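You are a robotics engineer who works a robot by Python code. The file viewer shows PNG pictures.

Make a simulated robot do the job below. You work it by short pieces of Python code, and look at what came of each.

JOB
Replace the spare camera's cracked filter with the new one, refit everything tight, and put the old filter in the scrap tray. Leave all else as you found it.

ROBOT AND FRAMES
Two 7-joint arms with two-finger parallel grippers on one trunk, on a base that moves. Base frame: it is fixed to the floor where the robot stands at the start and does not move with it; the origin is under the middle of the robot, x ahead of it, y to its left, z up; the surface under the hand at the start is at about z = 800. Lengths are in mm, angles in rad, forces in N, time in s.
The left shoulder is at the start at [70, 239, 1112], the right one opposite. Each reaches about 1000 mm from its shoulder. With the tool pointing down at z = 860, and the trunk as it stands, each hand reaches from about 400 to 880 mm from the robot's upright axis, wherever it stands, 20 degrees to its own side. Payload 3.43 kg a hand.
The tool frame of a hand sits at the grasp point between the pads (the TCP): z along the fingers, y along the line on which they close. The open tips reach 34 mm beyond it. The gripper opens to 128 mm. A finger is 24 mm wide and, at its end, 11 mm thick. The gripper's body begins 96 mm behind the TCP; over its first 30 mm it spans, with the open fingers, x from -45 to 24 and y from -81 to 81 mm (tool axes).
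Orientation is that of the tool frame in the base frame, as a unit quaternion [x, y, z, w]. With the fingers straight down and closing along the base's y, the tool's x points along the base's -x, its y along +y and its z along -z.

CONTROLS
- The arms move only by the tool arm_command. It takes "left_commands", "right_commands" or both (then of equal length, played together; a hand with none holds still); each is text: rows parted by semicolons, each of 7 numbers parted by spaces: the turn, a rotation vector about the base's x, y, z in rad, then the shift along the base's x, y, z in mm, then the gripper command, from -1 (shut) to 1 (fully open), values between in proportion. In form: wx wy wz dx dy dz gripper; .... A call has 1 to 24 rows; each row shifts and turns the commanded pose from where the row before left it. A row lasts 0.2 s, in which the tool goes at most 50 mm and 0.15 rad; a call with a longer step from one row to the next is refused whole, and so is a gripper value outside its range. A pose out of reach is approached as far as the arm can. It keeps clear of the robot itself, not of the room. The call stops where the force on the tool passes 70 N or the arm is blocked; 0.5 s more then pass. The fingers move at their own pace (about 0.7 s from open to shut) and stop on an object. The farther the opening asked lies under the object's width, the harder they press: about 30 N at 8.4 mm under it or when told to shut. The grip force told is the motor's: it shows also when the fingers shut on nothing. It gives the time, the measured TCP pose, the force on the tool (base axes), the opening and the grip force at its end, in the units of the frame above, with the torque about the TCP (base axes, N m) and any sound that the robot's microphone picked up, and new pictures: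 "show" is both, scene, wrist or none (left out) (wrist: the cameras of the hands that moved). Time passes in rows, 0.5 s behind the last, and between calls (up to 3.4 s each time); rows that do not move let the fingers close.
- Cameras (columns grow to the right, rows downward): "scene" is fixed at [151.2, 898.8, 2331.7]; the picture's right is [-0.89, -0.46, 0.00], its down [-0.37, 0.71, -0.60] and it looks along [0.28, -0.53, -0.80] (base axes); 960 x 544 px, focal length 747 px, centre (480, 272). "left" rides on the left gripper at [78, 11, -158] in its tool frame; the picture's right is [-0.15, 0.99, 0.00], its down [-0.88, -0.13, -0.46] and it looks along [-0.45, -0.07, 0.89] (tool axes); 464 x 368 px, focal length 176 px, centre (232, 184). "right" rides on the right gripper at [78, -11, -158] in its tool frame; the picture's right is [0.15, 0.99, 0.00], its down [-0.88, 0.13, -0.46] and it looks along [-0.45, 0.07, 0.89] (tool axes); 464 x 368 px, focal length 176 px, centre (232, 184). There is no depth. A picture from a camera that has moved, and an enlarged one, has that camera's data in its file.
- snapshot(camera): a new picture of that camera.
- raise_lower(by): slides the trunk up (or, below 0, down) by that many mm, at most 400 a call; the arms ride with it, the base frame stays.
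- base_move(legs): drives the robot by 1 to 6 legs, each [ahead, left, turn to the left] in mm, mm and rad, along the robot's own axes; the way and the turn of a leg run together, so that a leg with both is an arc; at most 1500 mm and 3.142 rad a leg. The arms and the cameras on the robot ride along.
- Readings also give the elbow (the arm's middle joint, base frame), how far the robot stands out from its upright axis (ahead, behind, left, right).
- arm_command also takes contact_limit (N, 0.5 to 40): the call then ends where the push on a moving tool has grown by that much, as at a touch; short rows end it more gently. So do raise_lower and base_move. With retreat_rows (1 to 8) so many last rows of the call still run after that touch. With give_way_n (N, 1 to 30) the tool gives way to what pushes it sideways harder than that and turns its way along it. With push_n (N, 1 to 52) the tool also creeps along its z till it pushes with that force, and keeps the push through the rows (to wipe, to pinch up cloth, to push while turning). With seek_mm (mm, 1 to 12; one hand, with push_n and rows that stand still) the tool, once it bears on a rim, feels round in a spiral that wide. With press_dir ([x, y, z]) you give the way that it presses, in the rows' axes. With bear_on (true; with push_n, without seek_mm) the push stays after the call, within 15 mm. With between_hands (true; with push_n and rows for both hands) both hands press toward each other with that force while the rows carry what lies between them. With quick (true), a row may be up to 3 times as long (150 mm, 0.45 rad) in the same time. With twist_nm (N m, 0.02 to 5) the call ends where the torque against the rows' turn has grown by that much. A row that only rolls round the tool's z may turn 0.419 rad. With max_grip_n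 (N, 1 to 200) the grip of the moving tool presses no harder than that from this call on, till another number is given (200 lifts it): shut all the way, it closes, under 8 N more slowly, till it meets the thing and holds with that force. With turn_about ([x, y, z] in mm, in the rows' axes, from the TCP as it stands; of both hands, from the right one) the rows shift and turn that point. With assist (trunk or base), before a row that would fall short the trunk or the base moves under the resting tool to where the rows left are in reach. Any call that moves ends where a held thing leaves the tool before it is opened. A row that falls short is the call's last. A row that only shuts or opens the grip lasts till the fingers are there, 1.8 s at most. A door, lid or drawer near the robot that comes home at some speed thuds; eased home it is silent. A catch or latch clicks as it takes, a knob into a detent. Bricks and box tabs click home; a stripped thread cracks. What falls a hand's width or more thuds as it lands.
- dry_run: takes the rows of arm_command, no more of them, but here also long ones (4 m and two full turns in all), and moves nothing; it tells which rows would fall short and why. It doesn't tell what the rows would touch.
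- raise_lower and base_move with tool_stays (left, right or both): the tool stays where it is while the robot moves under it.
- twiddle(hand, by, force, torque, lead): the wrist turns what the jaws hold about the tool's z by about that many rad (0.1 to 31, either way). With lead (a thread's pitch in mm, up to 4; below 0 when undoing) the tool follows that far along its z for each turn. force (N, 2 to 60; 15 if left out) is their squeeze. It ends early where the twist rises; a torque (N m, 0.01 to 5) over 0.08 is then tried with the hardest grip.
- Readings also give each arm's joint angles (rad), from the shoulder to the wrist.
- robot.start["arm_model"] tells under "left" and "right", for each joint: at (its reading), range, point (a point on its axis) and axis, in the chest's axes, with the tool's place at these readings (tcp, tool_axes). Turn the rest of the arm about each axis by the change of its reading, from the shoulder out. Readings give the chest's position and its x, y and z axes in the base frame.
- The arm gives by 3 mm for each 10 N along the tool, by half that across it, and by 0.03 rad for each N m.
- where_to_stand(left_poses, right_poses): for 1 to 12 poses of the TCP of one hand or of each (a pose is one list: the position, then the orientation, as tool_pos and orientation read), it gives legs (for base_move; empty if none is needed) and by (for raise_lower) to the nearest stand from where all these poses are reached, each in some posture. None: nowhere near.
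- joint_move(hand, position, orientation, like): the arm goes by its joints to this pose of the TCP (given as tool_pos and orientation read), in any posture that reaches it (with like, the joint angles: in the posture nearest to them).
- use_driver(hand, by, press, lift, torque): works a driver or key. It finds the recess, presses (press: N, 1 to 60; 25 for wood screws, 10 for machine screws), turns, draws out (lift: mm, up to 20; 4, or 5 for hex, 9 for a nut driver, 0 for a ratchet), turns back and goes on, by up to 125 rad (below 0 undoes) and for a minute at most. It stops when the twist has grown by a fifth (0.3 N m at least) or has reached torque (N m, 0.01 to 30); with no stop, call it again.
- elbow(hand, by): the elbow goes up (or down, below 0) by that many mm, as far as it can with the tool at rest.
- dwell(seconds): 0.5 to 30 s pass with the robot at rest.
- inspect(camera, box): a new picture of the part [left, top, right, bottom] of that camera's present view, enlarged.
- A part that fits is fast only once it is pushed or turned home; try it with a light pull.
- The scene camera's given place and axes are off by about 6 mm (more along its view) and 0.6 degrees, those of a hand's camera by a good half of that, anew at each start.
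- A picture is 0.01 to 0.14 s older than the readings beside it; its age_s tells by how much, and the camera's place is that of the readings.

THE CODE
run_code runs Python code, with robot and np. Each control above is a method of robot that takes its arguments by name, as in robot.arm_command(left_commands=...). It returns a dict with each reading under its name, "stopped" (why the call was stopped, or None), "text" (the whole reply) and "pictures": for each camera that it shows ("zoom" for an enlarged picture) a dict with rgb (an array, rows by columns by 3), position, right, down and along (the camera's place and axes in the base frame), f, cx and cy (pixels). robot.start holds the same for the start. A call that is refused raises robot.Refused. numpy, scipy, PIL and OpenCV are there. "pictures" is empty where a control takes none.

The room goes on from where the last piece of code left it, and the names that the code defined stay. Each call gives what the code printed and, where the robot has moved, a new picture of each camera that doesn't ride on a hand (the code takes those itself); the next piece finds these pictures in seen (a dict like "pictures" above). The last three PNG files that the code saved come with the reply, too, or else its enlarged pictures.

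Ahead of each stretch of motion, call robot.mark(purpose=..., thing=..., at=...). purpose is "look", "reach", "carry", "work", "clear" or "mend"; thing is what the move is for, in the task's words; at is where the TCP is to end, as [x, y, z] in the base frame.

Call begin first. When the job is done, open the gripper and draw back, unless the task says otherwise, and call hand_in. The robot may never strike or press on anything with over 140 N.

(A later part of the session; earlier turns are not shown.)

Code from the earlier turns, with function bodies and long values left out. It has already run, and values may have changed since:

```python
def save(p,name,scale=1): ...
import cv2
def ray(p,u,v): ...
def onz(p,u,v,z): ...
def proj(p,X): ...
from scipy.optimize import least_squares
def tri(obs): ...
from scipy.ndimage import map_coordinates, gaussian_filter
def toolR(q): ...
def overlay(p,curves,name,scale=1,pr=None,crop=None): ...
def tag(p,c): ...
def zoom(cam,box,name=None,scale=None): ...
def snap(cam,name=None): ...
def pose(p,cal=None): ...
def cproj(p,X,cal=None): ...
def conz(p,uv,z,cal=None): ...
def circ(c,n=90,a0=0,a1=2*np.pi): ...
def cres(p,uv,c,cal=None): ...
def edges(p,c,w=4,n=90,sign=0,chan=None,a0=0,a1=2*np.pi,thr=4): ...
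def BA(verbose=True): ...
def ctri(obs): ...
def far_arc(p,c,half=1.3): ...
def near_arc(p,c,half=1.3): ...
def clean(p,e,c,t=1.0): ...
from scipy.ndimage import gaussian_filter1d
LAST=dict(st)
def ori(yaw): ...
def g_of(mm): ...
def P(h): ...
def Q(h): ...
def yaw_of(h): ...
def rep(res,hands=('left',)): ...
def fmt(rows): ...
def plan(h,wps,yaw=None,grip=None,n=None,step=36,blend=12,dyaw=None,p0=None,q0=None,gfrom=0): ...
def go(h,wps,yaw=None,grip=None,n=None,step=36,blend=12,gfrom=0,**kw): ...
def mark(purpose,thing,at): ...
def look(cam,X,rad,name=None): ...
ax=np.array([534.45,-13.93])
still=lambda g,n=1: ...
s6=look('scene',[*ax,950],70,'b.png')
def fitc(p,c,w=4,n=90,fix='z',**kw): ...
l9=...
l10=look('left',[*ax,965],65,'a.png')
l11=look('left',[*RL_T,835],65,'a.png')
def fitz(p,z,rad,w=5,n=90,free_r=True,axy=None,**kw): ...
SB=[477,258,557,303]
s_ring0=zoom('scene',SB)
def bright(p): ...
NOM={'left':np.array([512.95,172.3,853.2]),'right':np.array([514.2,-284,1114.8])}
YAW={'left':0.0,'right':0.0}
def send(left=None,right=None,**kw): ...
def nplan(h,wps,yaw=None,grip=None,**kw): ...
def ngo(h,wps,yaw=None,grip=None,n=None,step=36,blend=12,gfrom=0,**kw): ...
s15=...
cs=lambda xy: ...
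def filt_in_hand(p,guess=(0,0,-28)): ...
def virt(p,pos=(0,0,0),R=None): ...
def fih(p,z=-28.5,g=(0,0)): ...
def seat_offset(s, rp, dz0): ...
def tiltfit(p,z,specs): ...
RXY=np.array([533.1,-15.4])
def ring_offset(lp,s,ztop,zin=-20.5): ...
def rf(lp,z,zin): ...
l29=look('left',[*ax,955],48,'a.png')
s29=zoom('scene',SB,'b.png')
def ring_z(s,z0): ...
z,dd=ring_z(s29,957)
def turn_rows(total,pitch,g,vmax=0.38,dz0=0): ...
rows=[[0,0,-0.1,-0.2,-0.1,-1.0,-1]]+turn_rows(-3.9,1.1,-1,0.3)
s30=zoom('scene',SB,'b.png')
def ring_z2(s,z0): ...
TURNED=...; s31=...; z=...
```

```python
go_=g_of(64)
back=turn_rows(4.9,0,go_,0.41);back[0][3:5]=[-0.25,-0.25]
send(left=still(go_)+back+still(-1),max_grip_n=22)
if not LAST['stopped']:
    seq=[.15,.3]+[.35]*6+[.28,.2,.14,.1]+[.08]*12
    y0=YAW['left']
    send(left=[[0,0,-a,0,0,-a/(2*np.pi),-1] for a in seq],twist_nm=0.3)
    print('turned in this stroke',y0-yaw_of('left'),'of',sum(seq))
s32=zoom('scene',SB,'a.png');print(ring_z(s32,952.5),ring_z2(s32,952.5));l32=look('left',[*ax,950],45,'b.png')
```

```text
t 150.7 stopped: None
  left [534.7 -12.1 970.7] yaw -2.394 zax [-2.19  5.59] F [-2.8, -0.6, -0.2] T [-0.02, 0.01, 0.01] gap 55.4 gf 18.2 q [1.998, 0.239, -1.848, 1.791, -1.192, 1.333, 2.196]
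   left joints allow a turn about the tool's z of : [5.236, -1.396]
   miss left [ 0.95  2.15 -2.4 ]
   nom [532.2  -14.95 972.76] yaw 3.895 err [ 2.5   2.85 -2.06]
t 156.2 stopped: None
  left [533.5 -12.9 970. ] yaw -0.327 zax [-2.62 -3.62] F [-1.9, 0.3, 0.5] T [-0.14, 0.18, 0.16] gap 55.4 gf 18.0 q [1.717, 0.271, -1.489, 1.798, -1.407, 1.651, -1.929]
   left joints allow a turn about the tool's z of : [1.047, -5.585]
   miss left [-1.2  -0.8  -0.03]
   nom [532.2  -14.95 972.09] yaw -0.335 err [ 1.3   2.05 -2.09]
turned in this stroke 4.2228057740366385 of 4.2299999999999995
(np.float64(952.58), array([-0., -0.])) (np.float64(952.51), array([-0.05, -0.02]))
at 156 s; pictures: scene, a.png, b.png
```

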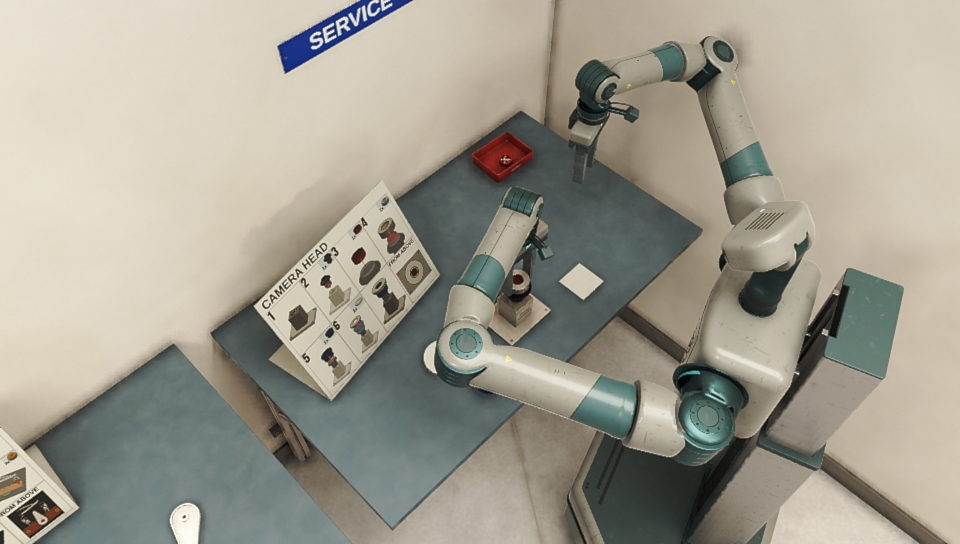

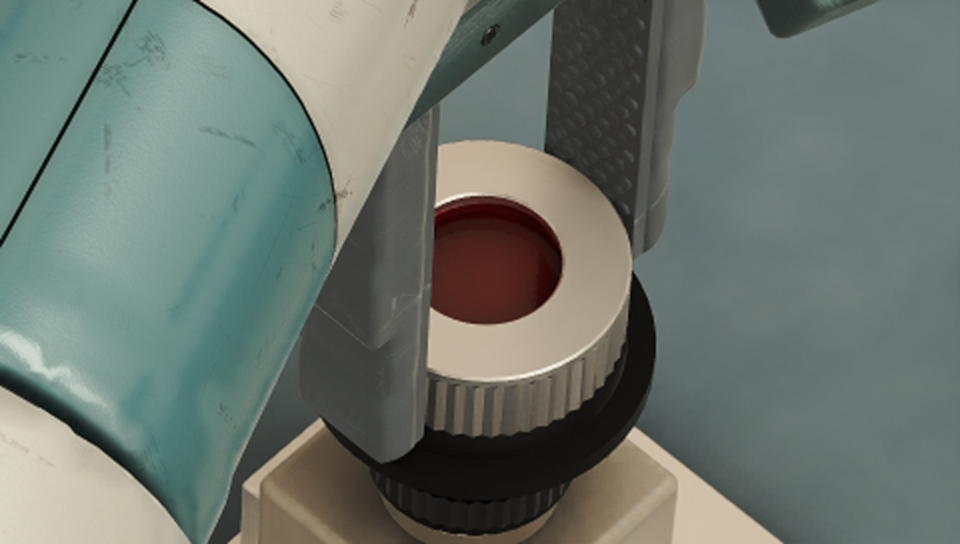

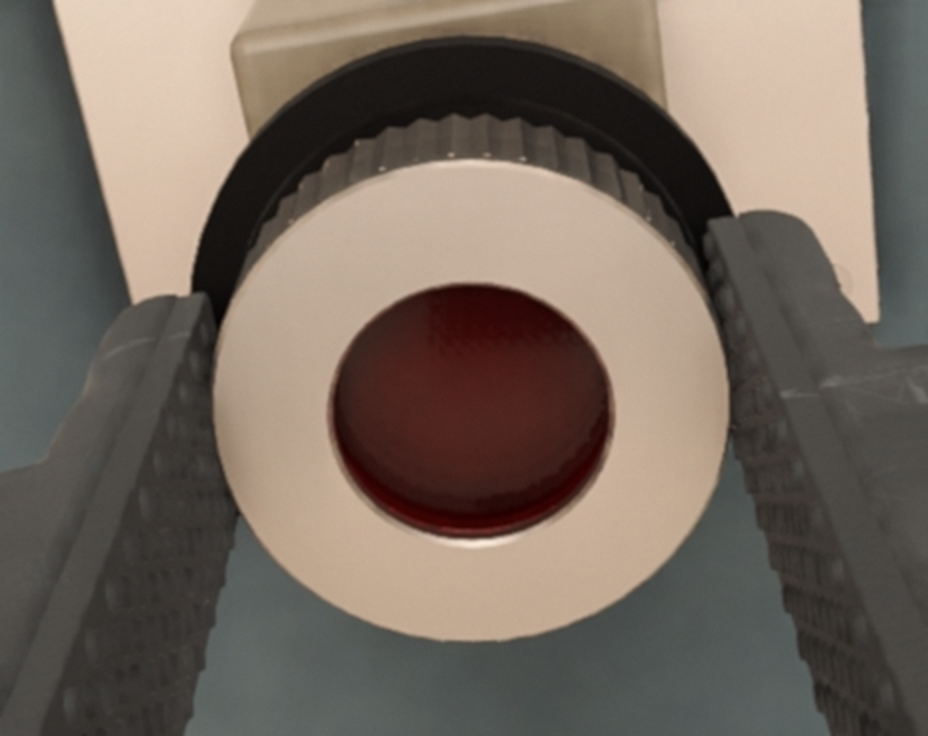

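```python
res=send(left=[[0,0,-0.012,0,0,0,-1]]*22,twist_nm=0.22)
print(res['text'][-400:])
s33=zoom('scene',SB,'a.png');print(ring_z(s33,952.5),ring_z2(s33,952.5));l33=look('left',[*ax,950],45,'b.png')
```

```text
t 157.8 stopped: stopped in row 5 (left hand): the torque grew by the amount asked; the commanded pose is now the measured one
  left [533.8 -13.9 971. ] yaw -0.364 zax [-4.29 -1.24] F [-0.8, 0.5, 0.4] T [-0.03, 0.0, 0.06] gap 55.4 gf 17.7 q [1.717, 0.267, -1.487, 1.792, -1.405, 1.656, -1.965]
   left joints allow a turn about the tool's z of : [1.047, -5.585]
   stopped in row 5 (left hand) : the torque grew by the amount asked; the commanded pose is now the measured one
   miss left [ 0.3 -1.   1. ]
   nom [532.2  -14.95 971.  ] yaw -0.599 err [1.6  1.05 0.  ]
low a turn about the tool's z of: [1.047, -5.585]
trunk travel left (down, up): [-590.0, 350.0]
robot x, y, heading: [1.8, 0.8, -0.002]
stands out: [589.0, 299.0, 380.0, 637.0]
chest position: [5.0, -1.0, 1109.8]
chest axes: [[1.0, 0.0, -0.0039], [0.0, 1.0, 0.0011], [0.0039, -0.0011, 1.0]]
stopped in row 5 (left hand): the torque grew by the amount asked; the commanded pose is now the measured one
(np.float64(952.56), array([0.02, 0.01])) (np.float64(952.48), array([-0.05, -0.02]))
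at 158 s; pictures: scene, a.png, b.png
```

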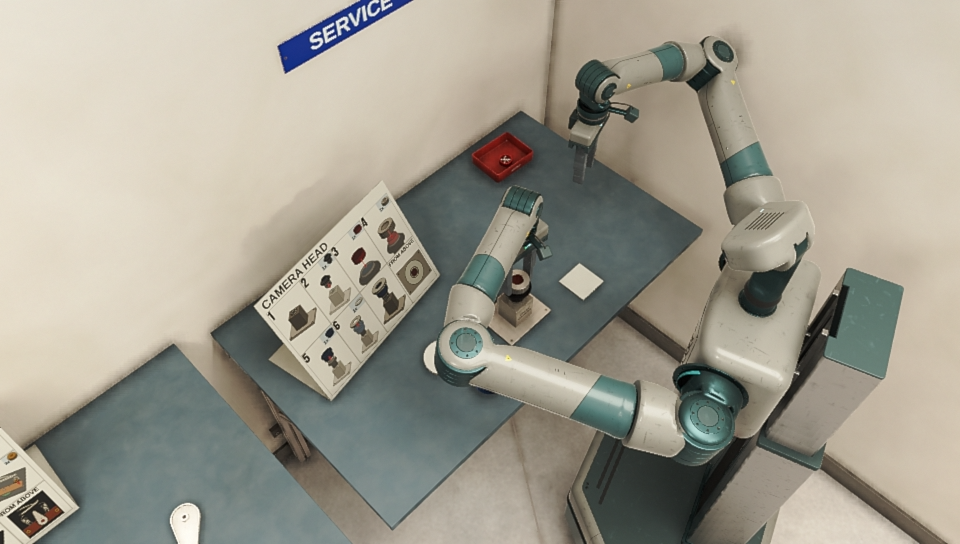

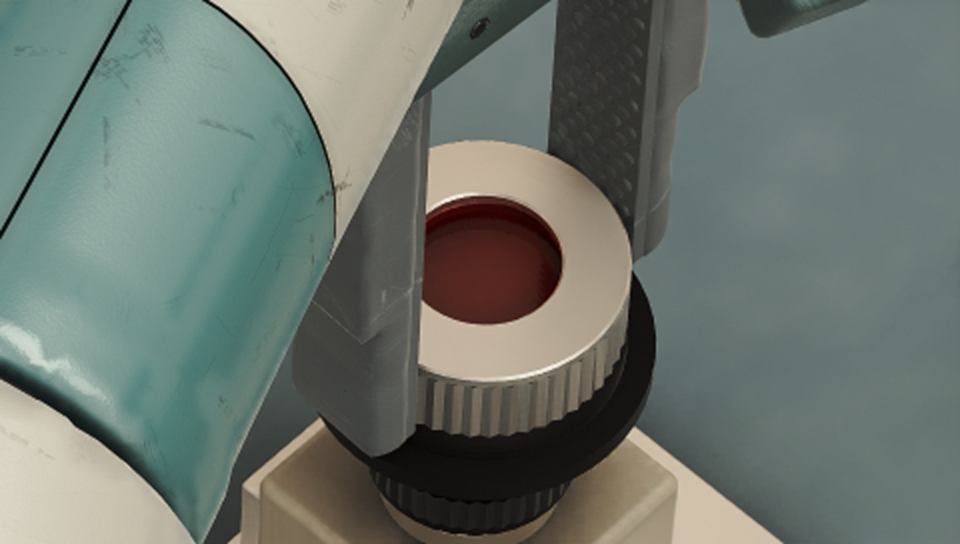

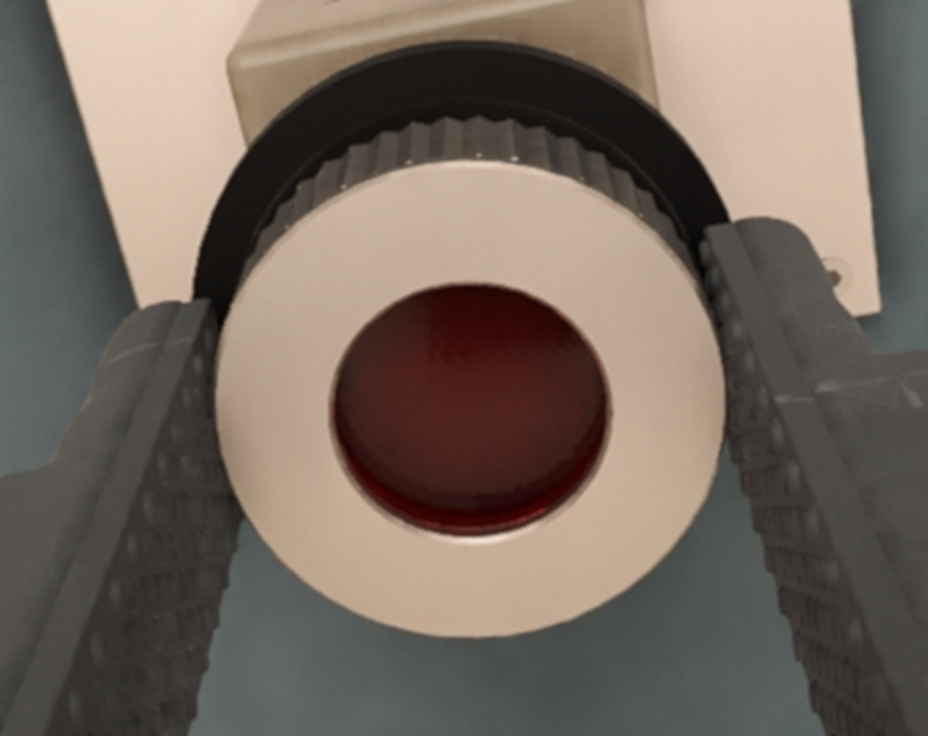

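```python
def knurl(s,a0=1.75,a1=2.75,z=943):
    a=np.linspace(a0,a1,600);g=s['rgb'].astype(float).mean(2);out=0
    for zz in np.linspace(z-4,z+4,9):
        q=cproj(s,np.c_[ax[0]-.3+27.8*np.cos(a),ax[1]+27.8*np.sin(a),np.full(600,zz)])
        out=out+map_coordinates(g,[q[:,1]-.5,q[:,0]-.5],order=1)
    out=out-gaussian_filter1d(out,60);return a,out
a,k0=knurl(s_ring0)
Ns=np.arange(30,70,.25);N=Ns[np.argmax([abs((k0*np.hanning(600)*np.exp(-1j*n*a)).sum()) for n in Ns])];print(N)
def kph(s):
    a,k=knurl(s);return -np.angle((k*np.hanning(600)*np.exp(-1j*round(N)*a)).sum())/round(N)
for n,s_ in dict(orig=s_ring0,s15=s15,s29=s29,s30=s30,s31=s31,s32=s32,s33=s33).items(): print(n,round(kph(s_),4))
```

```text
42.75
orig -0.0424
s15 0.0346
s29 -0.0576
s30 0.0096
s31 -0.0197
s32 -0.0686
s33 0.0653
at 158 s; pictures: none, as the robot has not moved
```

```python
YAW['left']=yaw_of('left')
send(left=still(-1),max_grip_n=200)
res=send(left=[[0,0,-0.01,0,0,0,-1]]*20,twist_nm=0.6)
YAW['left']=yaw_of('left')
s34=zoom('scene',SB,'a.png');print(ring_z(s34,952.5),ring_z2(s34,952.5),kph(s34));l34=look('left',[*ax,950],45,'b.png')
```

```text
t 158.3 stopped: None
  left [533.8 -13.9 971. ] yaw -0.364 zax [-6.26 -0.88] F [-2.1, 0.4, 1.2] T [-0.01, -0.02, 0.02] gap 55.4 gf 28.9 q [1.717, 0.267, -1.487, 1.792, -1.405, 1.656, -1.967]
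   left_mean force : [-2.02, 0.86, 0.07]
   right_mean force : [0.21, -0.15, -0.06]
   left joints allow a turn about the tool's z of : [1.047, -5.585]
   miss left [0. 0. 0.]
   nom [532.2  -14.95 971.  ] yaw -0.364 err [1.6  1.05 0.  ]
t 163.2 stopped: stopped in row 20 (left hand): the torque grew by the amount asked; the commanded pose is now the measured one
  left [534.1 -14.  971. ] yaw -0.526 zax [-6.31 -0.37] F [-0.8, -0.4, 0.0] T [-0.05, -0.01, 0.04] gap 54.7 gf 27.1 q [1.707, 0.267, -1.475, 1.791, -1.412, 1.669, -2.129]
   left joints allow a turn about the tool's z of : [0.873, -5.76]
   stopped in row 20 (left hand) : the torque grew by the amount asked; the commanded pose is now the measured one
   miss left [ 0.3 -0.1  0. ]
   nom [532.2  -14.95 971.  ] yaw -0.564 err [1.9  0.95 0.  ]
(np.float64(952.23), array([0.03, 0.01])) (np.float64(952.48), array([0.04, 0.01])) 0.0656724576725179
at 163 s; pictures: scene, a.png, b.png
```

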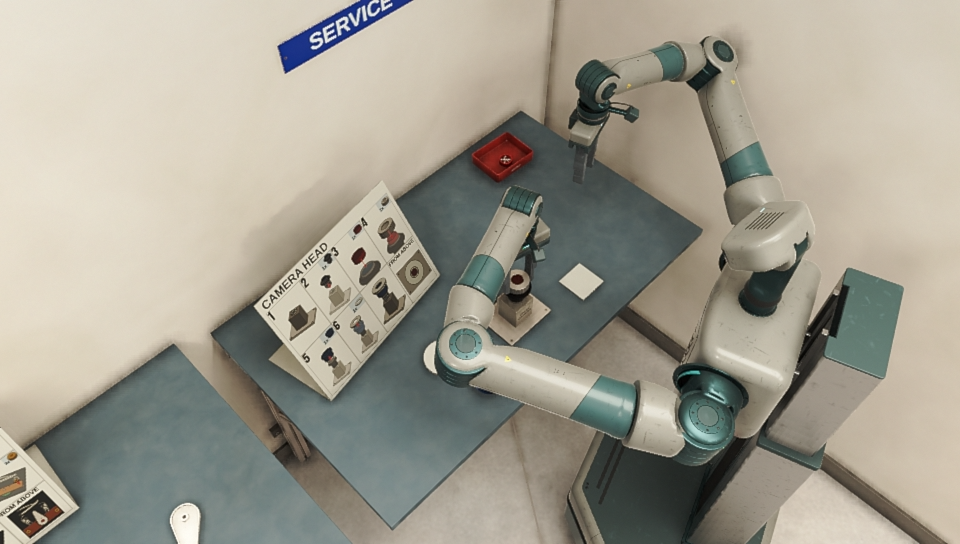

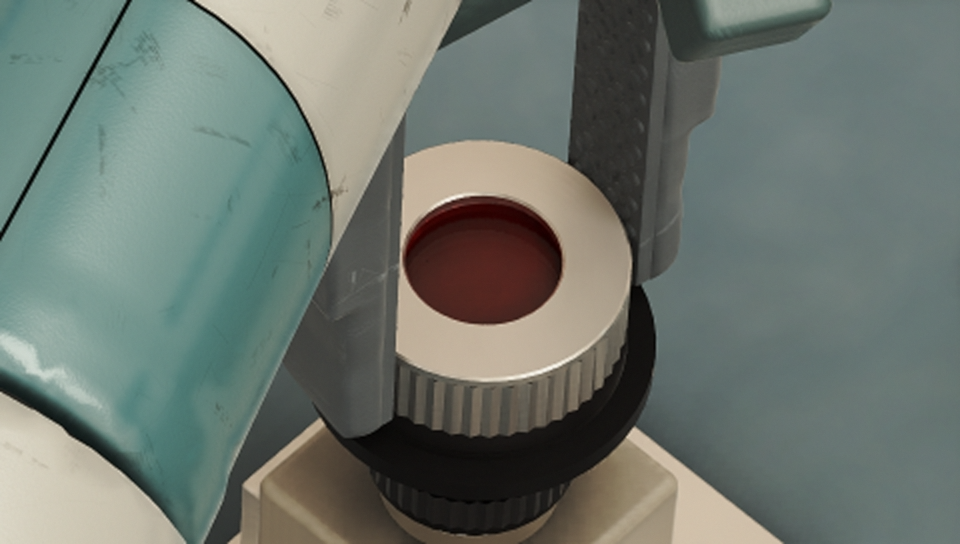

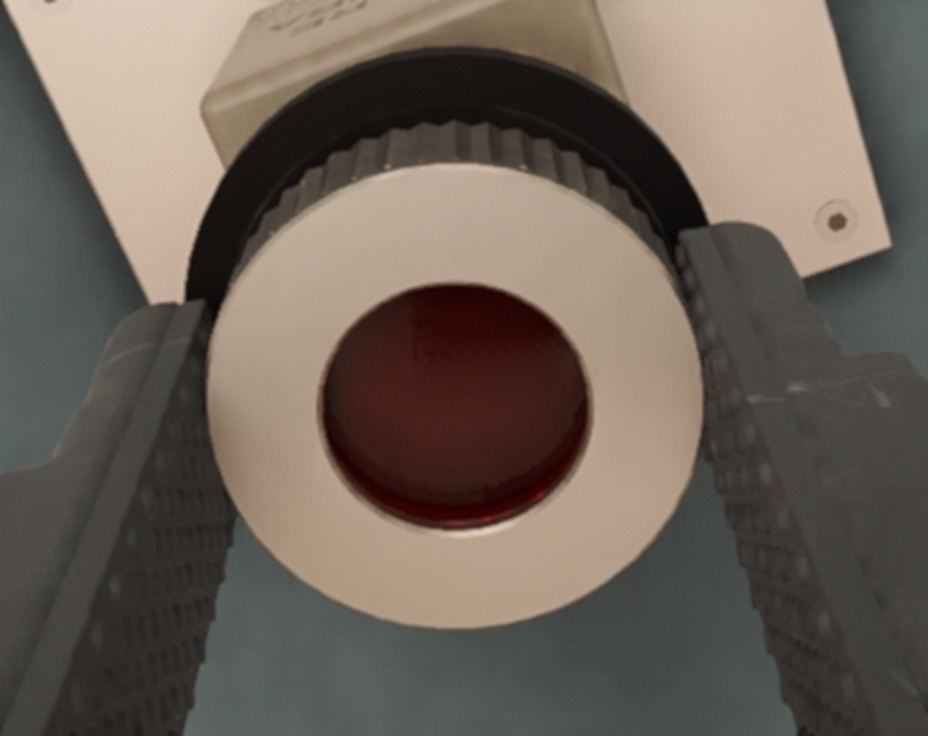

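```python
NOM['left']=np.array([533.9,-13.95,971.]);
v=virt(l34,NOM['left'],ori(YAW['left']));print('axis in nominal',fitc(v,[*ax,952.5,27.3],9,sign=-1,thr=3))
mark('clear','knurled retaining ring',[*ax,1005])
send(left=still(g_of(66)))
RL_XY=np.array([511.8,171.2])
mark('reach','blue ring light',[*RL_XY,853])
rows=nplan('left',[[533.9,-12,1012],[516,140,995],[*RL_XY,925],[*RL_XY,880]],yaw=0,grip=g_of(102),gfrom=2,blend=14)
for r_ in rows: r_[1]+=-0.0055/len(rows); r_[0]+=0.0007/len(rows)
send(left=rows)
l35=look('left',[*RL_XY,836],62,'a.png')
BLUE=[-1,0,1]
def leds(p,z,pos=(0,0,0),R=None):
    v=virt(p,pos,R) if p['cam']!='scene' and pos is not None else p
    im=p['rgb'].astype(float);g=gaussian_filter(im[...,0]+im[...,1],0.6)/2
    blue=(im[...,2]-im[...,0])>25
    n,lab,stt,cen=cv2.connectedComponentsWithStats((g>150).astype(np.uint8))
    C=[]
    for i in range(1,n):
        x,y,w,h,a=stt[i]
        if 15<a<900 and .5<w/h<2 and a>.6*w*h:
            m=(lab==i).astype(np.uint8);ring=(cv2.dilate(m,np.ones((9,9),np.uint8))-cv2.dilate(m,np.ones((5,5),np.uint8)))>0
            if blue[ring].mean()>.85: C.append(cen[i]+.5)
    X=conz(v,np.array(C),z)[:,:2]
    s=least_squares(lambda x:np.linalg.norm(X-x[:2],axis=1)-x[2],[*X.mean(0),31],loss='cauchy',f_scale=.1)
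    return s.x,len(C),round(float(np.median(np.abs(s.fun))),3)
print('held before',leds(l9,-17.5),leds(l10,-17.5),leds(l11,-17.5))
print('now',leds(l35,-44.5))
print('scene seated',leds(s6,963.6))
```

```text
axis in nominal (array([533.84, -13.31, 952.5 ,  27.69]), 0.2, 90)
t 164.0 stopped: None
  left [534.2 -13.8 971.1] yaw -0.526 zax [-5.79  1.56] F [0.0, -0.4, -0.5] T [-0.01, -0.01, 0.0] gap 66.4 gf 0.0 q [1.707, 0.267, -1.475, 1.791, -1.41, 1.669, -2.131]
   left_mean force : [-0.28, 0.07, -0.46]
   right_mean force : [0.04, 0.21, 0.05]
   left joints allow a turn about the tool's z of : [0.873, -5.76]
   miss left [0.1 0.2 0.1]
   nom [533.9  -13.95 971.  ] yaw -0.526 err [0.3  0.15 0.1 ]
t 166.9 stopped: None
  left [512.1 172.  879.1] yaw 0.000 zax [0. 2.] F [1.2, -0.7, -0.2] T [0.03, 0.0, 0.03] gap 101.6 gf 0.0 q [1.578, 0.719, -1.559, 2.107, -1.562, 1.583, -1.756]
   left joints allow a turn about the tool's z of : [1.222, -4.712]
   miss left [-0.    0.65 -1.  ]
   nom [511.8 171.2 880. ] yaw 0.0 err [ 0.3  0.8 -0.9]
held before (array([-0.44,  0.42, 31.94]), 23, 0.021) (array([-0.43,  0.46, 31.94]), 24, 0.025) (array([-0.42,  0.42, 31.94]), 24, 0.016)
now (array([ 0.35, -0.84, 32.15]), 24, 0.032)
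scene seated (array([535.06, -15.54,  31.98]), 13, 0.004)
at 167 s; pictures: scene, a.png
```

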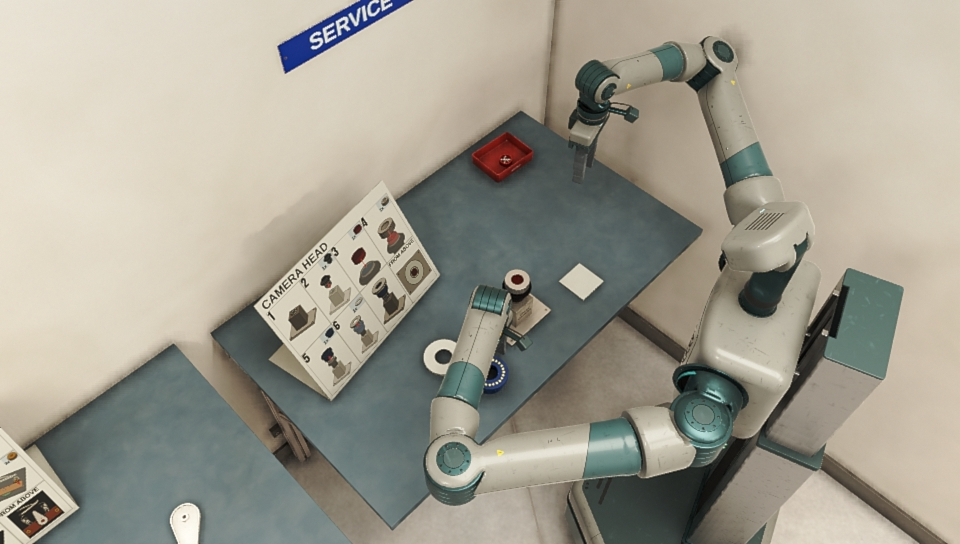

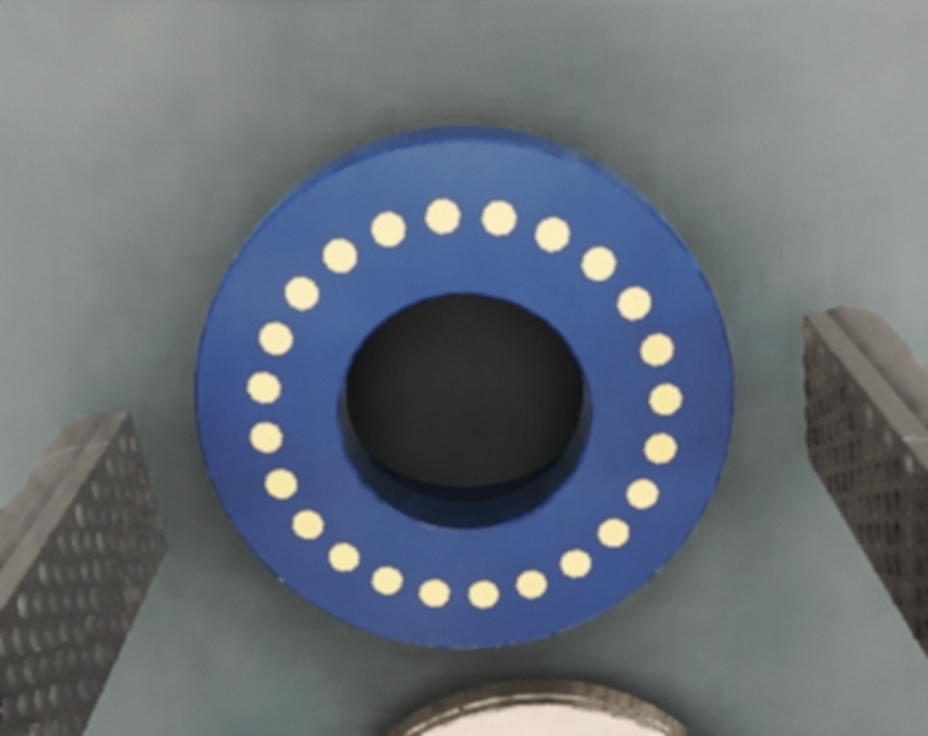

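```python
ngo('left',[NOM['left']+[0.2,-1.1,-25.7]],grip=g_of(95),step=14)
send(left=still(-1))
l36=look('left',[*RL_XY,836],62);ih=leds(l36,-17.8);print(ih)
if 84<LAST['left_finger_gap']<86.5 and abs(ih[0][0])<3:
    RLXY=np.array([533.85,-13.4])-ih[0][:2]
    mark('carry','blue ring light, onto the lens',[*RLXY,981])
    p=NOM['left']
    ngo('left',[[p[0],p[1],915],[516,135,1025],[*RLXY,1042],[*RLXY,1013]],blend=12)
    l37=look('left',[*ax,975],62,'a.png');s37=zoom('scene',[470,245,565,305],'b.png');r37=look('right',[*ax,960],70,'c.png')
    print(leds(l37,-17.8))
    for dz in (30,31,32,33): print(dz,leds(s37,963.6+dz)[0][:2]-leds(s6,963.6)[0][:2])
```

```text
t 167.7 stopped: None
  left [510.8 170.2 853.2] yaw 0.000 zax [-2.  2.] F [-0.3, -0.1, 0.5] T [0.01, 0.02, 0.01] gap 94.6 gf 0.1 q [1.536, 0.714, -1.578, 2.103, -1.613, 1.559, -1.752]
   left joints allow a turn about the tool's z of : [1.222, -4.712]
   miss left [-1.5 -0.7 -0.2]
   nom [512.  170.1 854.3] yaw 0.0 err [-1.2  0.1 -1.1]
t 169.2 stopped: None
  left [510.8 169.8 853.1] yaw 0.000 zax [0. 0.] F [0.5, 0.5, -0.1] T [-0.01, -0.02, 0.04] gap 85.0 gf 29.8 q [1.534, 0.714, -1.578, 2.103, -1.613, 1.559, -1.752]
   left_mean force : [0.13, 0.48, 0.28]
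   right_mean force : [-0.08, -0.13, -0.07]
   left joints allow a turn about the tool's z of : [1.222, -4.712]
   miss left [ 0.  -0.4 -0.1]
   nom [512.  170.1 854.3] yaw 0.0 err [-1.2 -0.3 -1.2]
(array([-0.34,  0.44, 31.93]), 24, 0.01)
t 172.7 stopped: None
  left [ 534.8  -14.6 1013.5] yaw -0.002 zax [-2.  2.] F [-0.5, 0.8, -0.3] T [0.0, 0.0, -0.04] gap 85.0 gf 29.8 q [1.791, 0.26, -1.463, 1.756, -1.333, 1.689, -1.62]
   left joints allow a turn about the tool's z of : [1.396, -5.411]
   miss left [ 1.81 -0.46  1.7 ]
   nom [ 534.19  -13.84 1013.  ] yaw 0.0 err [ 0.61 -0.76  0.5 ]
(array([-0.35,  0.43, 31.92]), 24, 0.012)
30 [-0.04 -2.34]
31 [-0.31 -1.65]
32 [-0.59 -0.97]
33 [-0.87 -0.29]
at 173 s; pictures: scene, a.png, b.png, c.png
```

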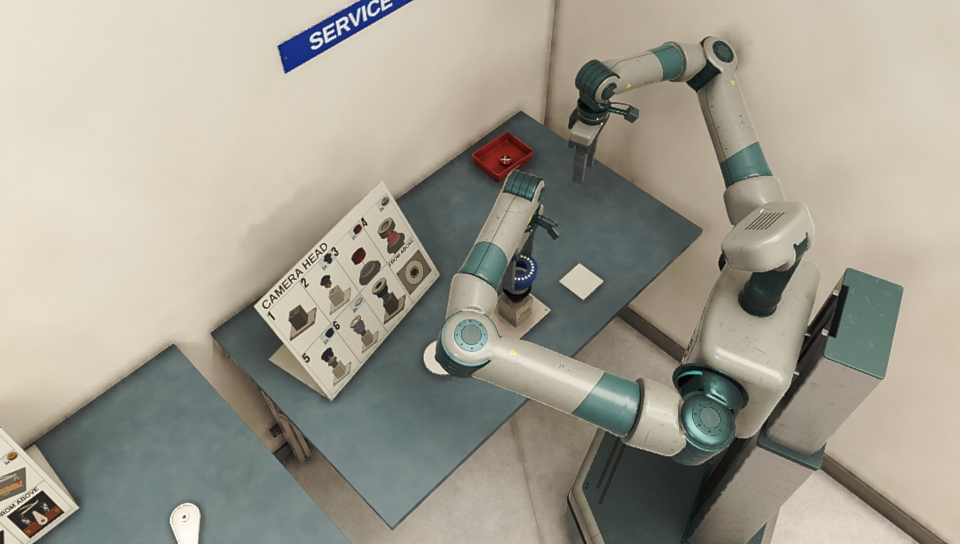

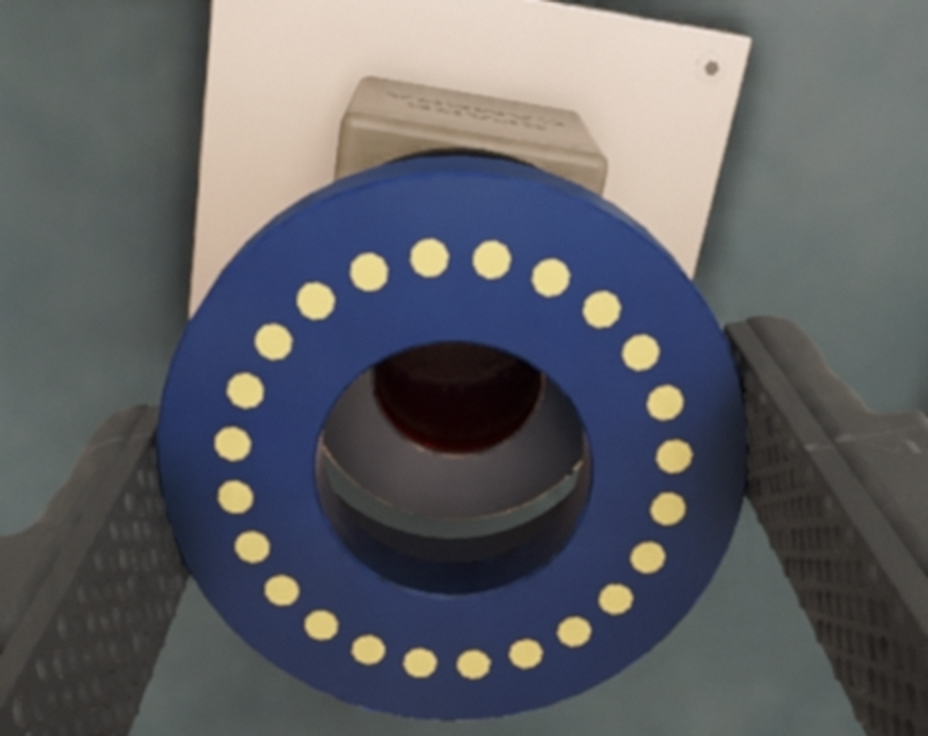

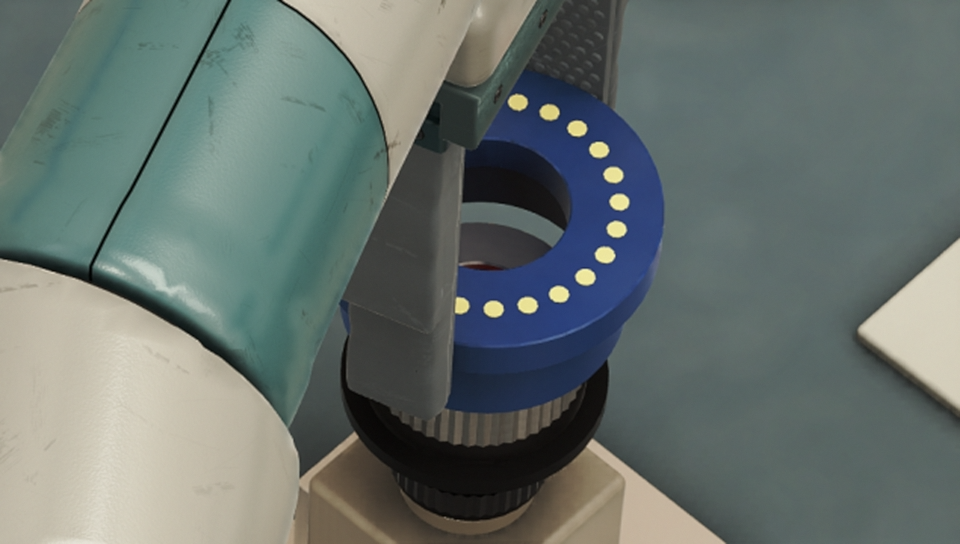

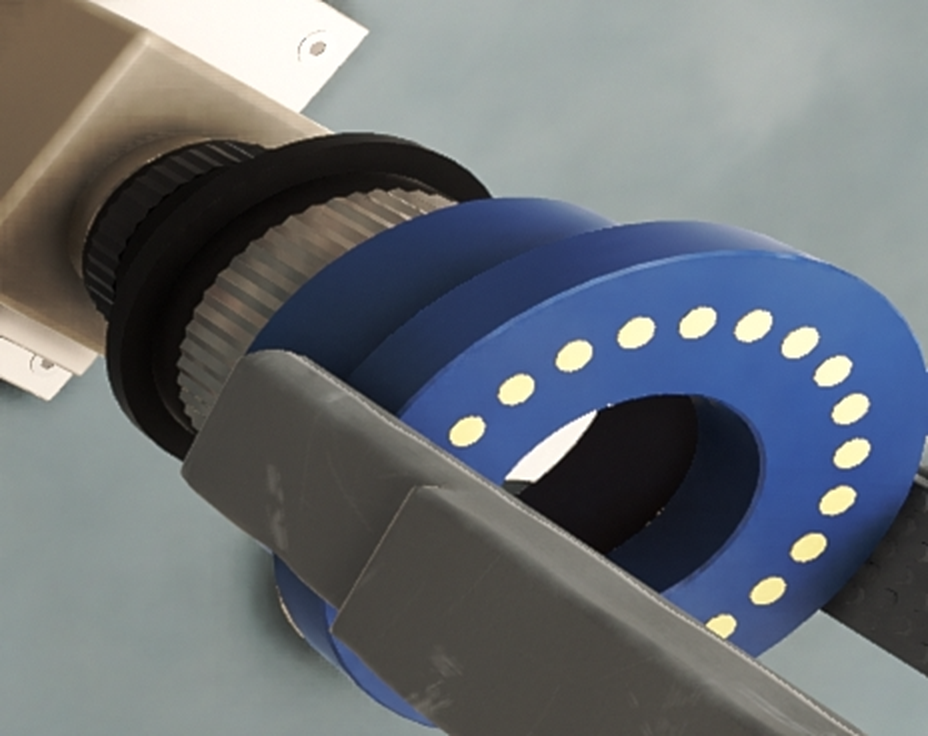

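```python
def hole(p,dz):
    v=virt(p)
    k=fitc(v,[-.4,.4,-17.8-13.5-dz,15.0],8,fix='both',sign=1,thr=1,**far_arc(v,(0,0),1.3))
    return leds(p,-17.8)[0][:2]-k[0][:2],k[1]
print('seated',hole(l9,0))
for dz in (31,32,33): print(dz,hole(l37,dz))
```

```text
seated (array([ 0.39, -0.25]), 0.1)
31 (array([ 0.34, -0.81]), 0.2)
32 (array([-0.07, -0.76]), 0.2)
33 (array([-0.49, -0.72]), 0.11)
at 173 s; pictures: none, as the robot has not moved
```

```python
send(left=[[0,0,0,0.7,0.55,-4,-1]]+[[0,0,0,0,0,-4.8,-1]]*4+[[0,0,0,0,0,-3,-1]]*2,contact_limit=8)
def rl_dz(s,dz0):
    d=leds(s,963.6+dz0)[0][:2]-leds(s6,963.6)[0][:2];u=np.array([-0.277,0.683]);dz=-(d@u)/(u@u);return round(dz0+dz,2),d+u*dz
SB2=[470,245,565,305]
s38=zoom('scene',SB2);print(rl_dz(s38,3))
if LAST['stopped'] is None:
    mark('work','blue ring light, press it home',[*NOM['left'][:2],980.5])
    send(left=[[0,0,0,0,0,-1.2,-1]]*10,contact_limit=22)
l39=look('left',[*ax,963],62,'a.png');s39=zoom('scene',SB2,'b.png');r39=look('right',[*ax,950],70,'c.png')
print(rl_dz(s39,0),leds(l39,-17.8),hole(l39,0))
```

```text
t 174.4 stopped: None
  left [533.8 -12.7 987.2] yaw -0.002 zax [ 4. -4.] F [0.4, -3.1, 4.6] T [-0.16, -0.06, -0.01] gap 85.0 gf 30.3 q [1.749, 0.272, -1.482, 1.787, -1.379, 1.658, -1.611]
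   left joints allow a turn about the tool's z of : [1.396, -5.236]
   miss left [-1.7   1.35  2.9 ]
   nom [534.89 -13.29 983.8 ] yaw 0.0 err [-1.09  0.59  3.4 ]
(np.float64(4.67), array([0.08, 0.03]))
t 176.6 stopped: None
  left [534.4 -13.4 980.9] yaw -0.002 zax [ 2. -2.] F [0.5, -0.8, 19.0] T [0.09, 0.14, -0.03] gap 85.0 gf 30.0 q [1.742, 0.269, -1.489, 1.784, -1.386, 1.656, -1.613]
   left joints allow a turn about the tool's z of : [1.396, -5.236]
   heard : snap
   miss left [ 0.6 -0.7  5.7]
   nom [534.89 -13.29 971.8 ] yaw 0.0 err [-0.49 -0.11  9.1 ]
(np.float64(-0.4), array([-0.04, -0.02])) (array([-0.32,  0.42, 31.93]), 23, 0.023) (array([ 0.35, -0.01]), 0.1)
at 177 s; pictures: scene, a.png, b.png, c.png
```

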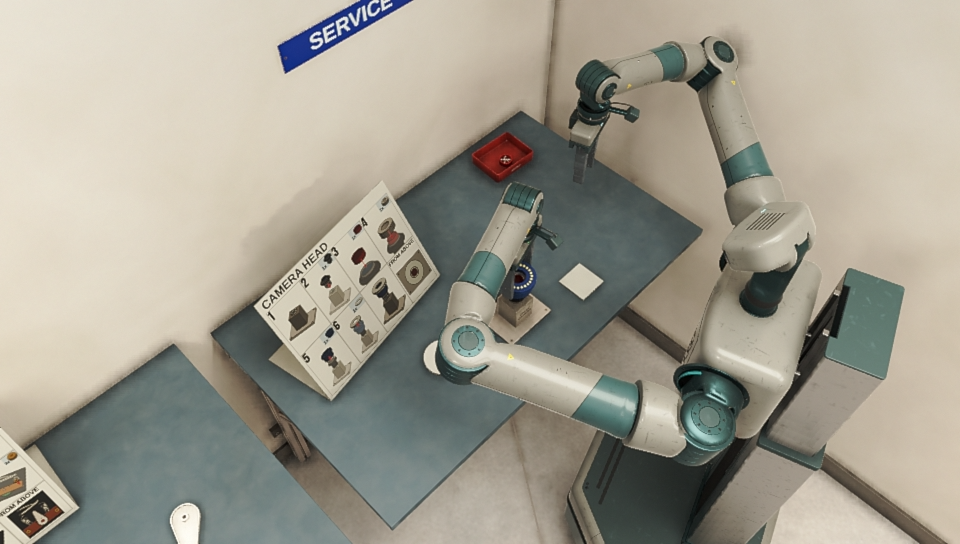

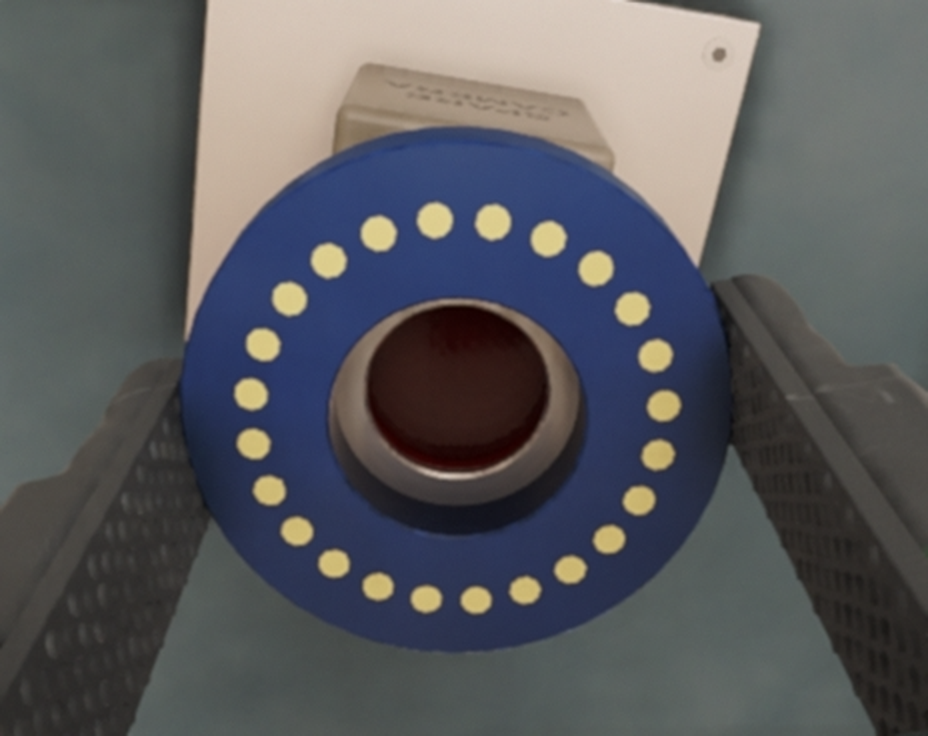

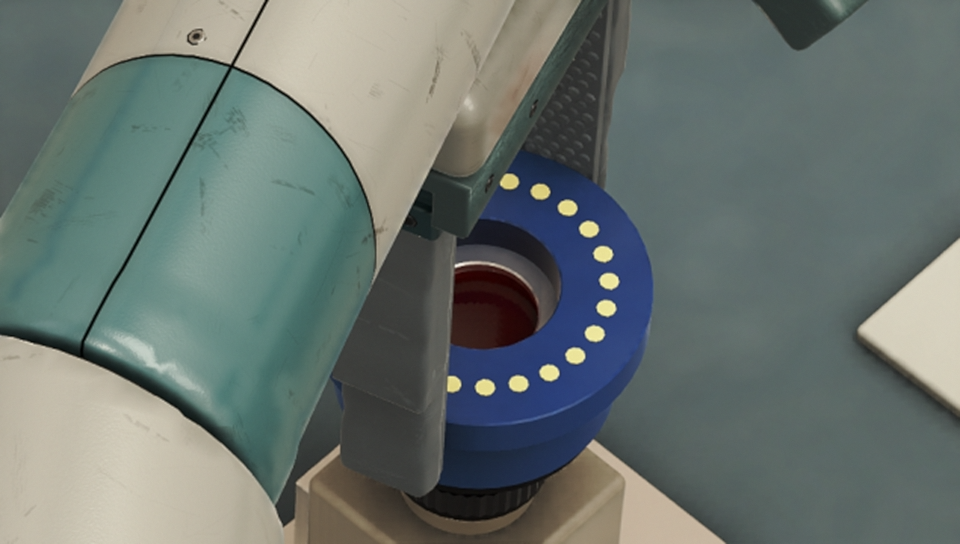

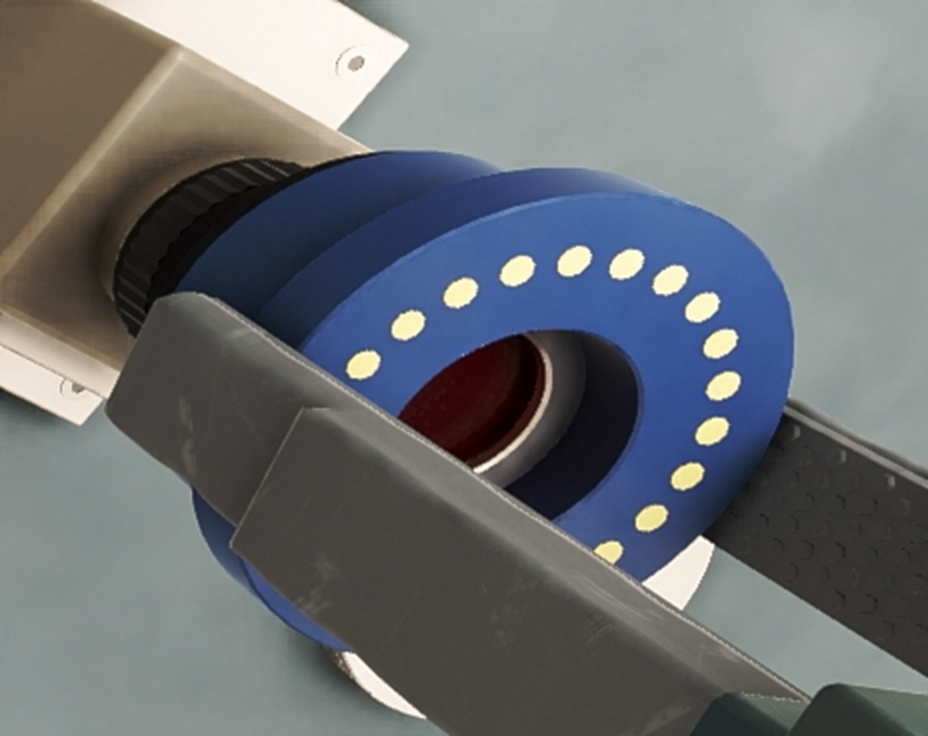

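```python
mark('work','blue ring light, light pull to check',[*NOM['left'][:2],981])
res=send(left=[[0,0,0,0,0,3,-1]]*2+[[0,0,0,0,0,2,-1],[0,0,0,0,0,1,-1],[0,0,0,0,0,.6,-1]]+still(-1,3))
s40=zoom('scene',SB2,'a.png');print(rl_dz(s40,0))
```

```text
t 178.3 stopped: None
  left [534.4 -13.4 981. ] yaw -0.002 zax [ 2. -2.] F [-0.7, -2.1, 2.1] T [-0.06, -0.03, 0.02] gap 85.0 gf 29.4 q [1.742, 0.269, -1.487, 1.787, -1.386, 1.656, -1.609]
   left_mean force : [-0.86, -2.58, 1.93]
   right_mean force : [0.18, -0.42, -0.1]
   left joints allow a turn about the tool's z of : [1.396, -5.236]
   miss left [ 0.   0.  -9.5]
   nom [534.89 -13.29 981.4 ] yaw 0.0 err [-0.49 -0.11 -0.4 ]
(np.float64(-0.36), array([-0.06, -0.02]))
at 178 s; pictures: scene, a.png
```

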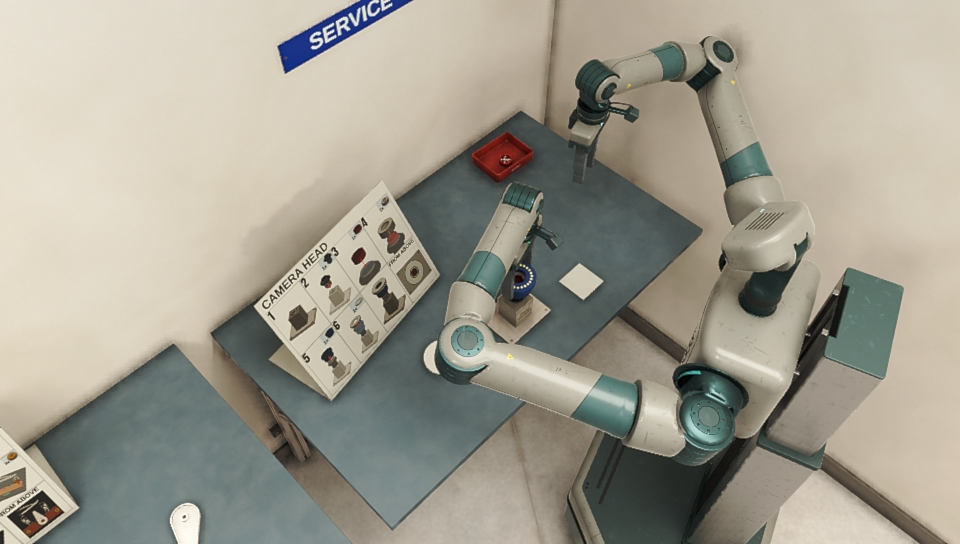

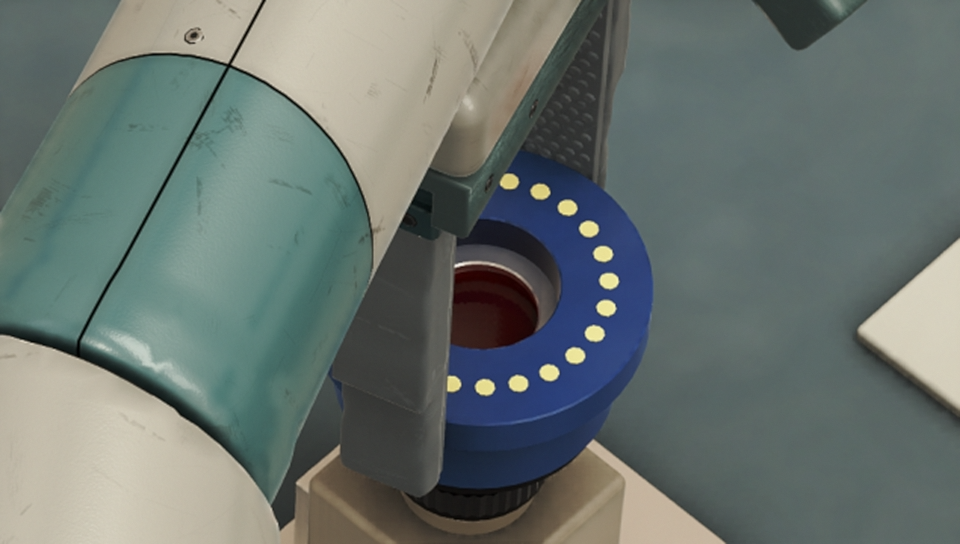

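```python
res=send(left=[[0,0,0,0,-0.15,1.4,-1]]*2+still(-1,3))
s41=zoom('scene',SB2,'a.png');print(rl_dz(s41,0))
```

```text
t 179.4 stopped: None
  left [534.4 -13.4 981. ] yaw -0.002 zax [-0. -2.] F [-1.1, -4.2, -6.7] T [-0.1, -0.1, -0.04] gap 85.0 gf 30.3 q [1.744, 0.269, -1.487, 1.789, -1.384, 1.658, -1.609]
   left_mean force : [-0.95, -3.05, -6.67]
   right_mean force : [-0.19, -0.17, 0.02]
   left joints allow a turn about the tool's z of : [1.396, -5.236]
   miss left [ 0.   0.3 -2.8]
   nom [534.89 -13.59 984.2 ] yaw 0.0 err [-0.49  0.19 -3.2 ]
(np.float64(-0.33), array([-0.06, -0.02]))
at 179 s; pictures: scene, a.png
```

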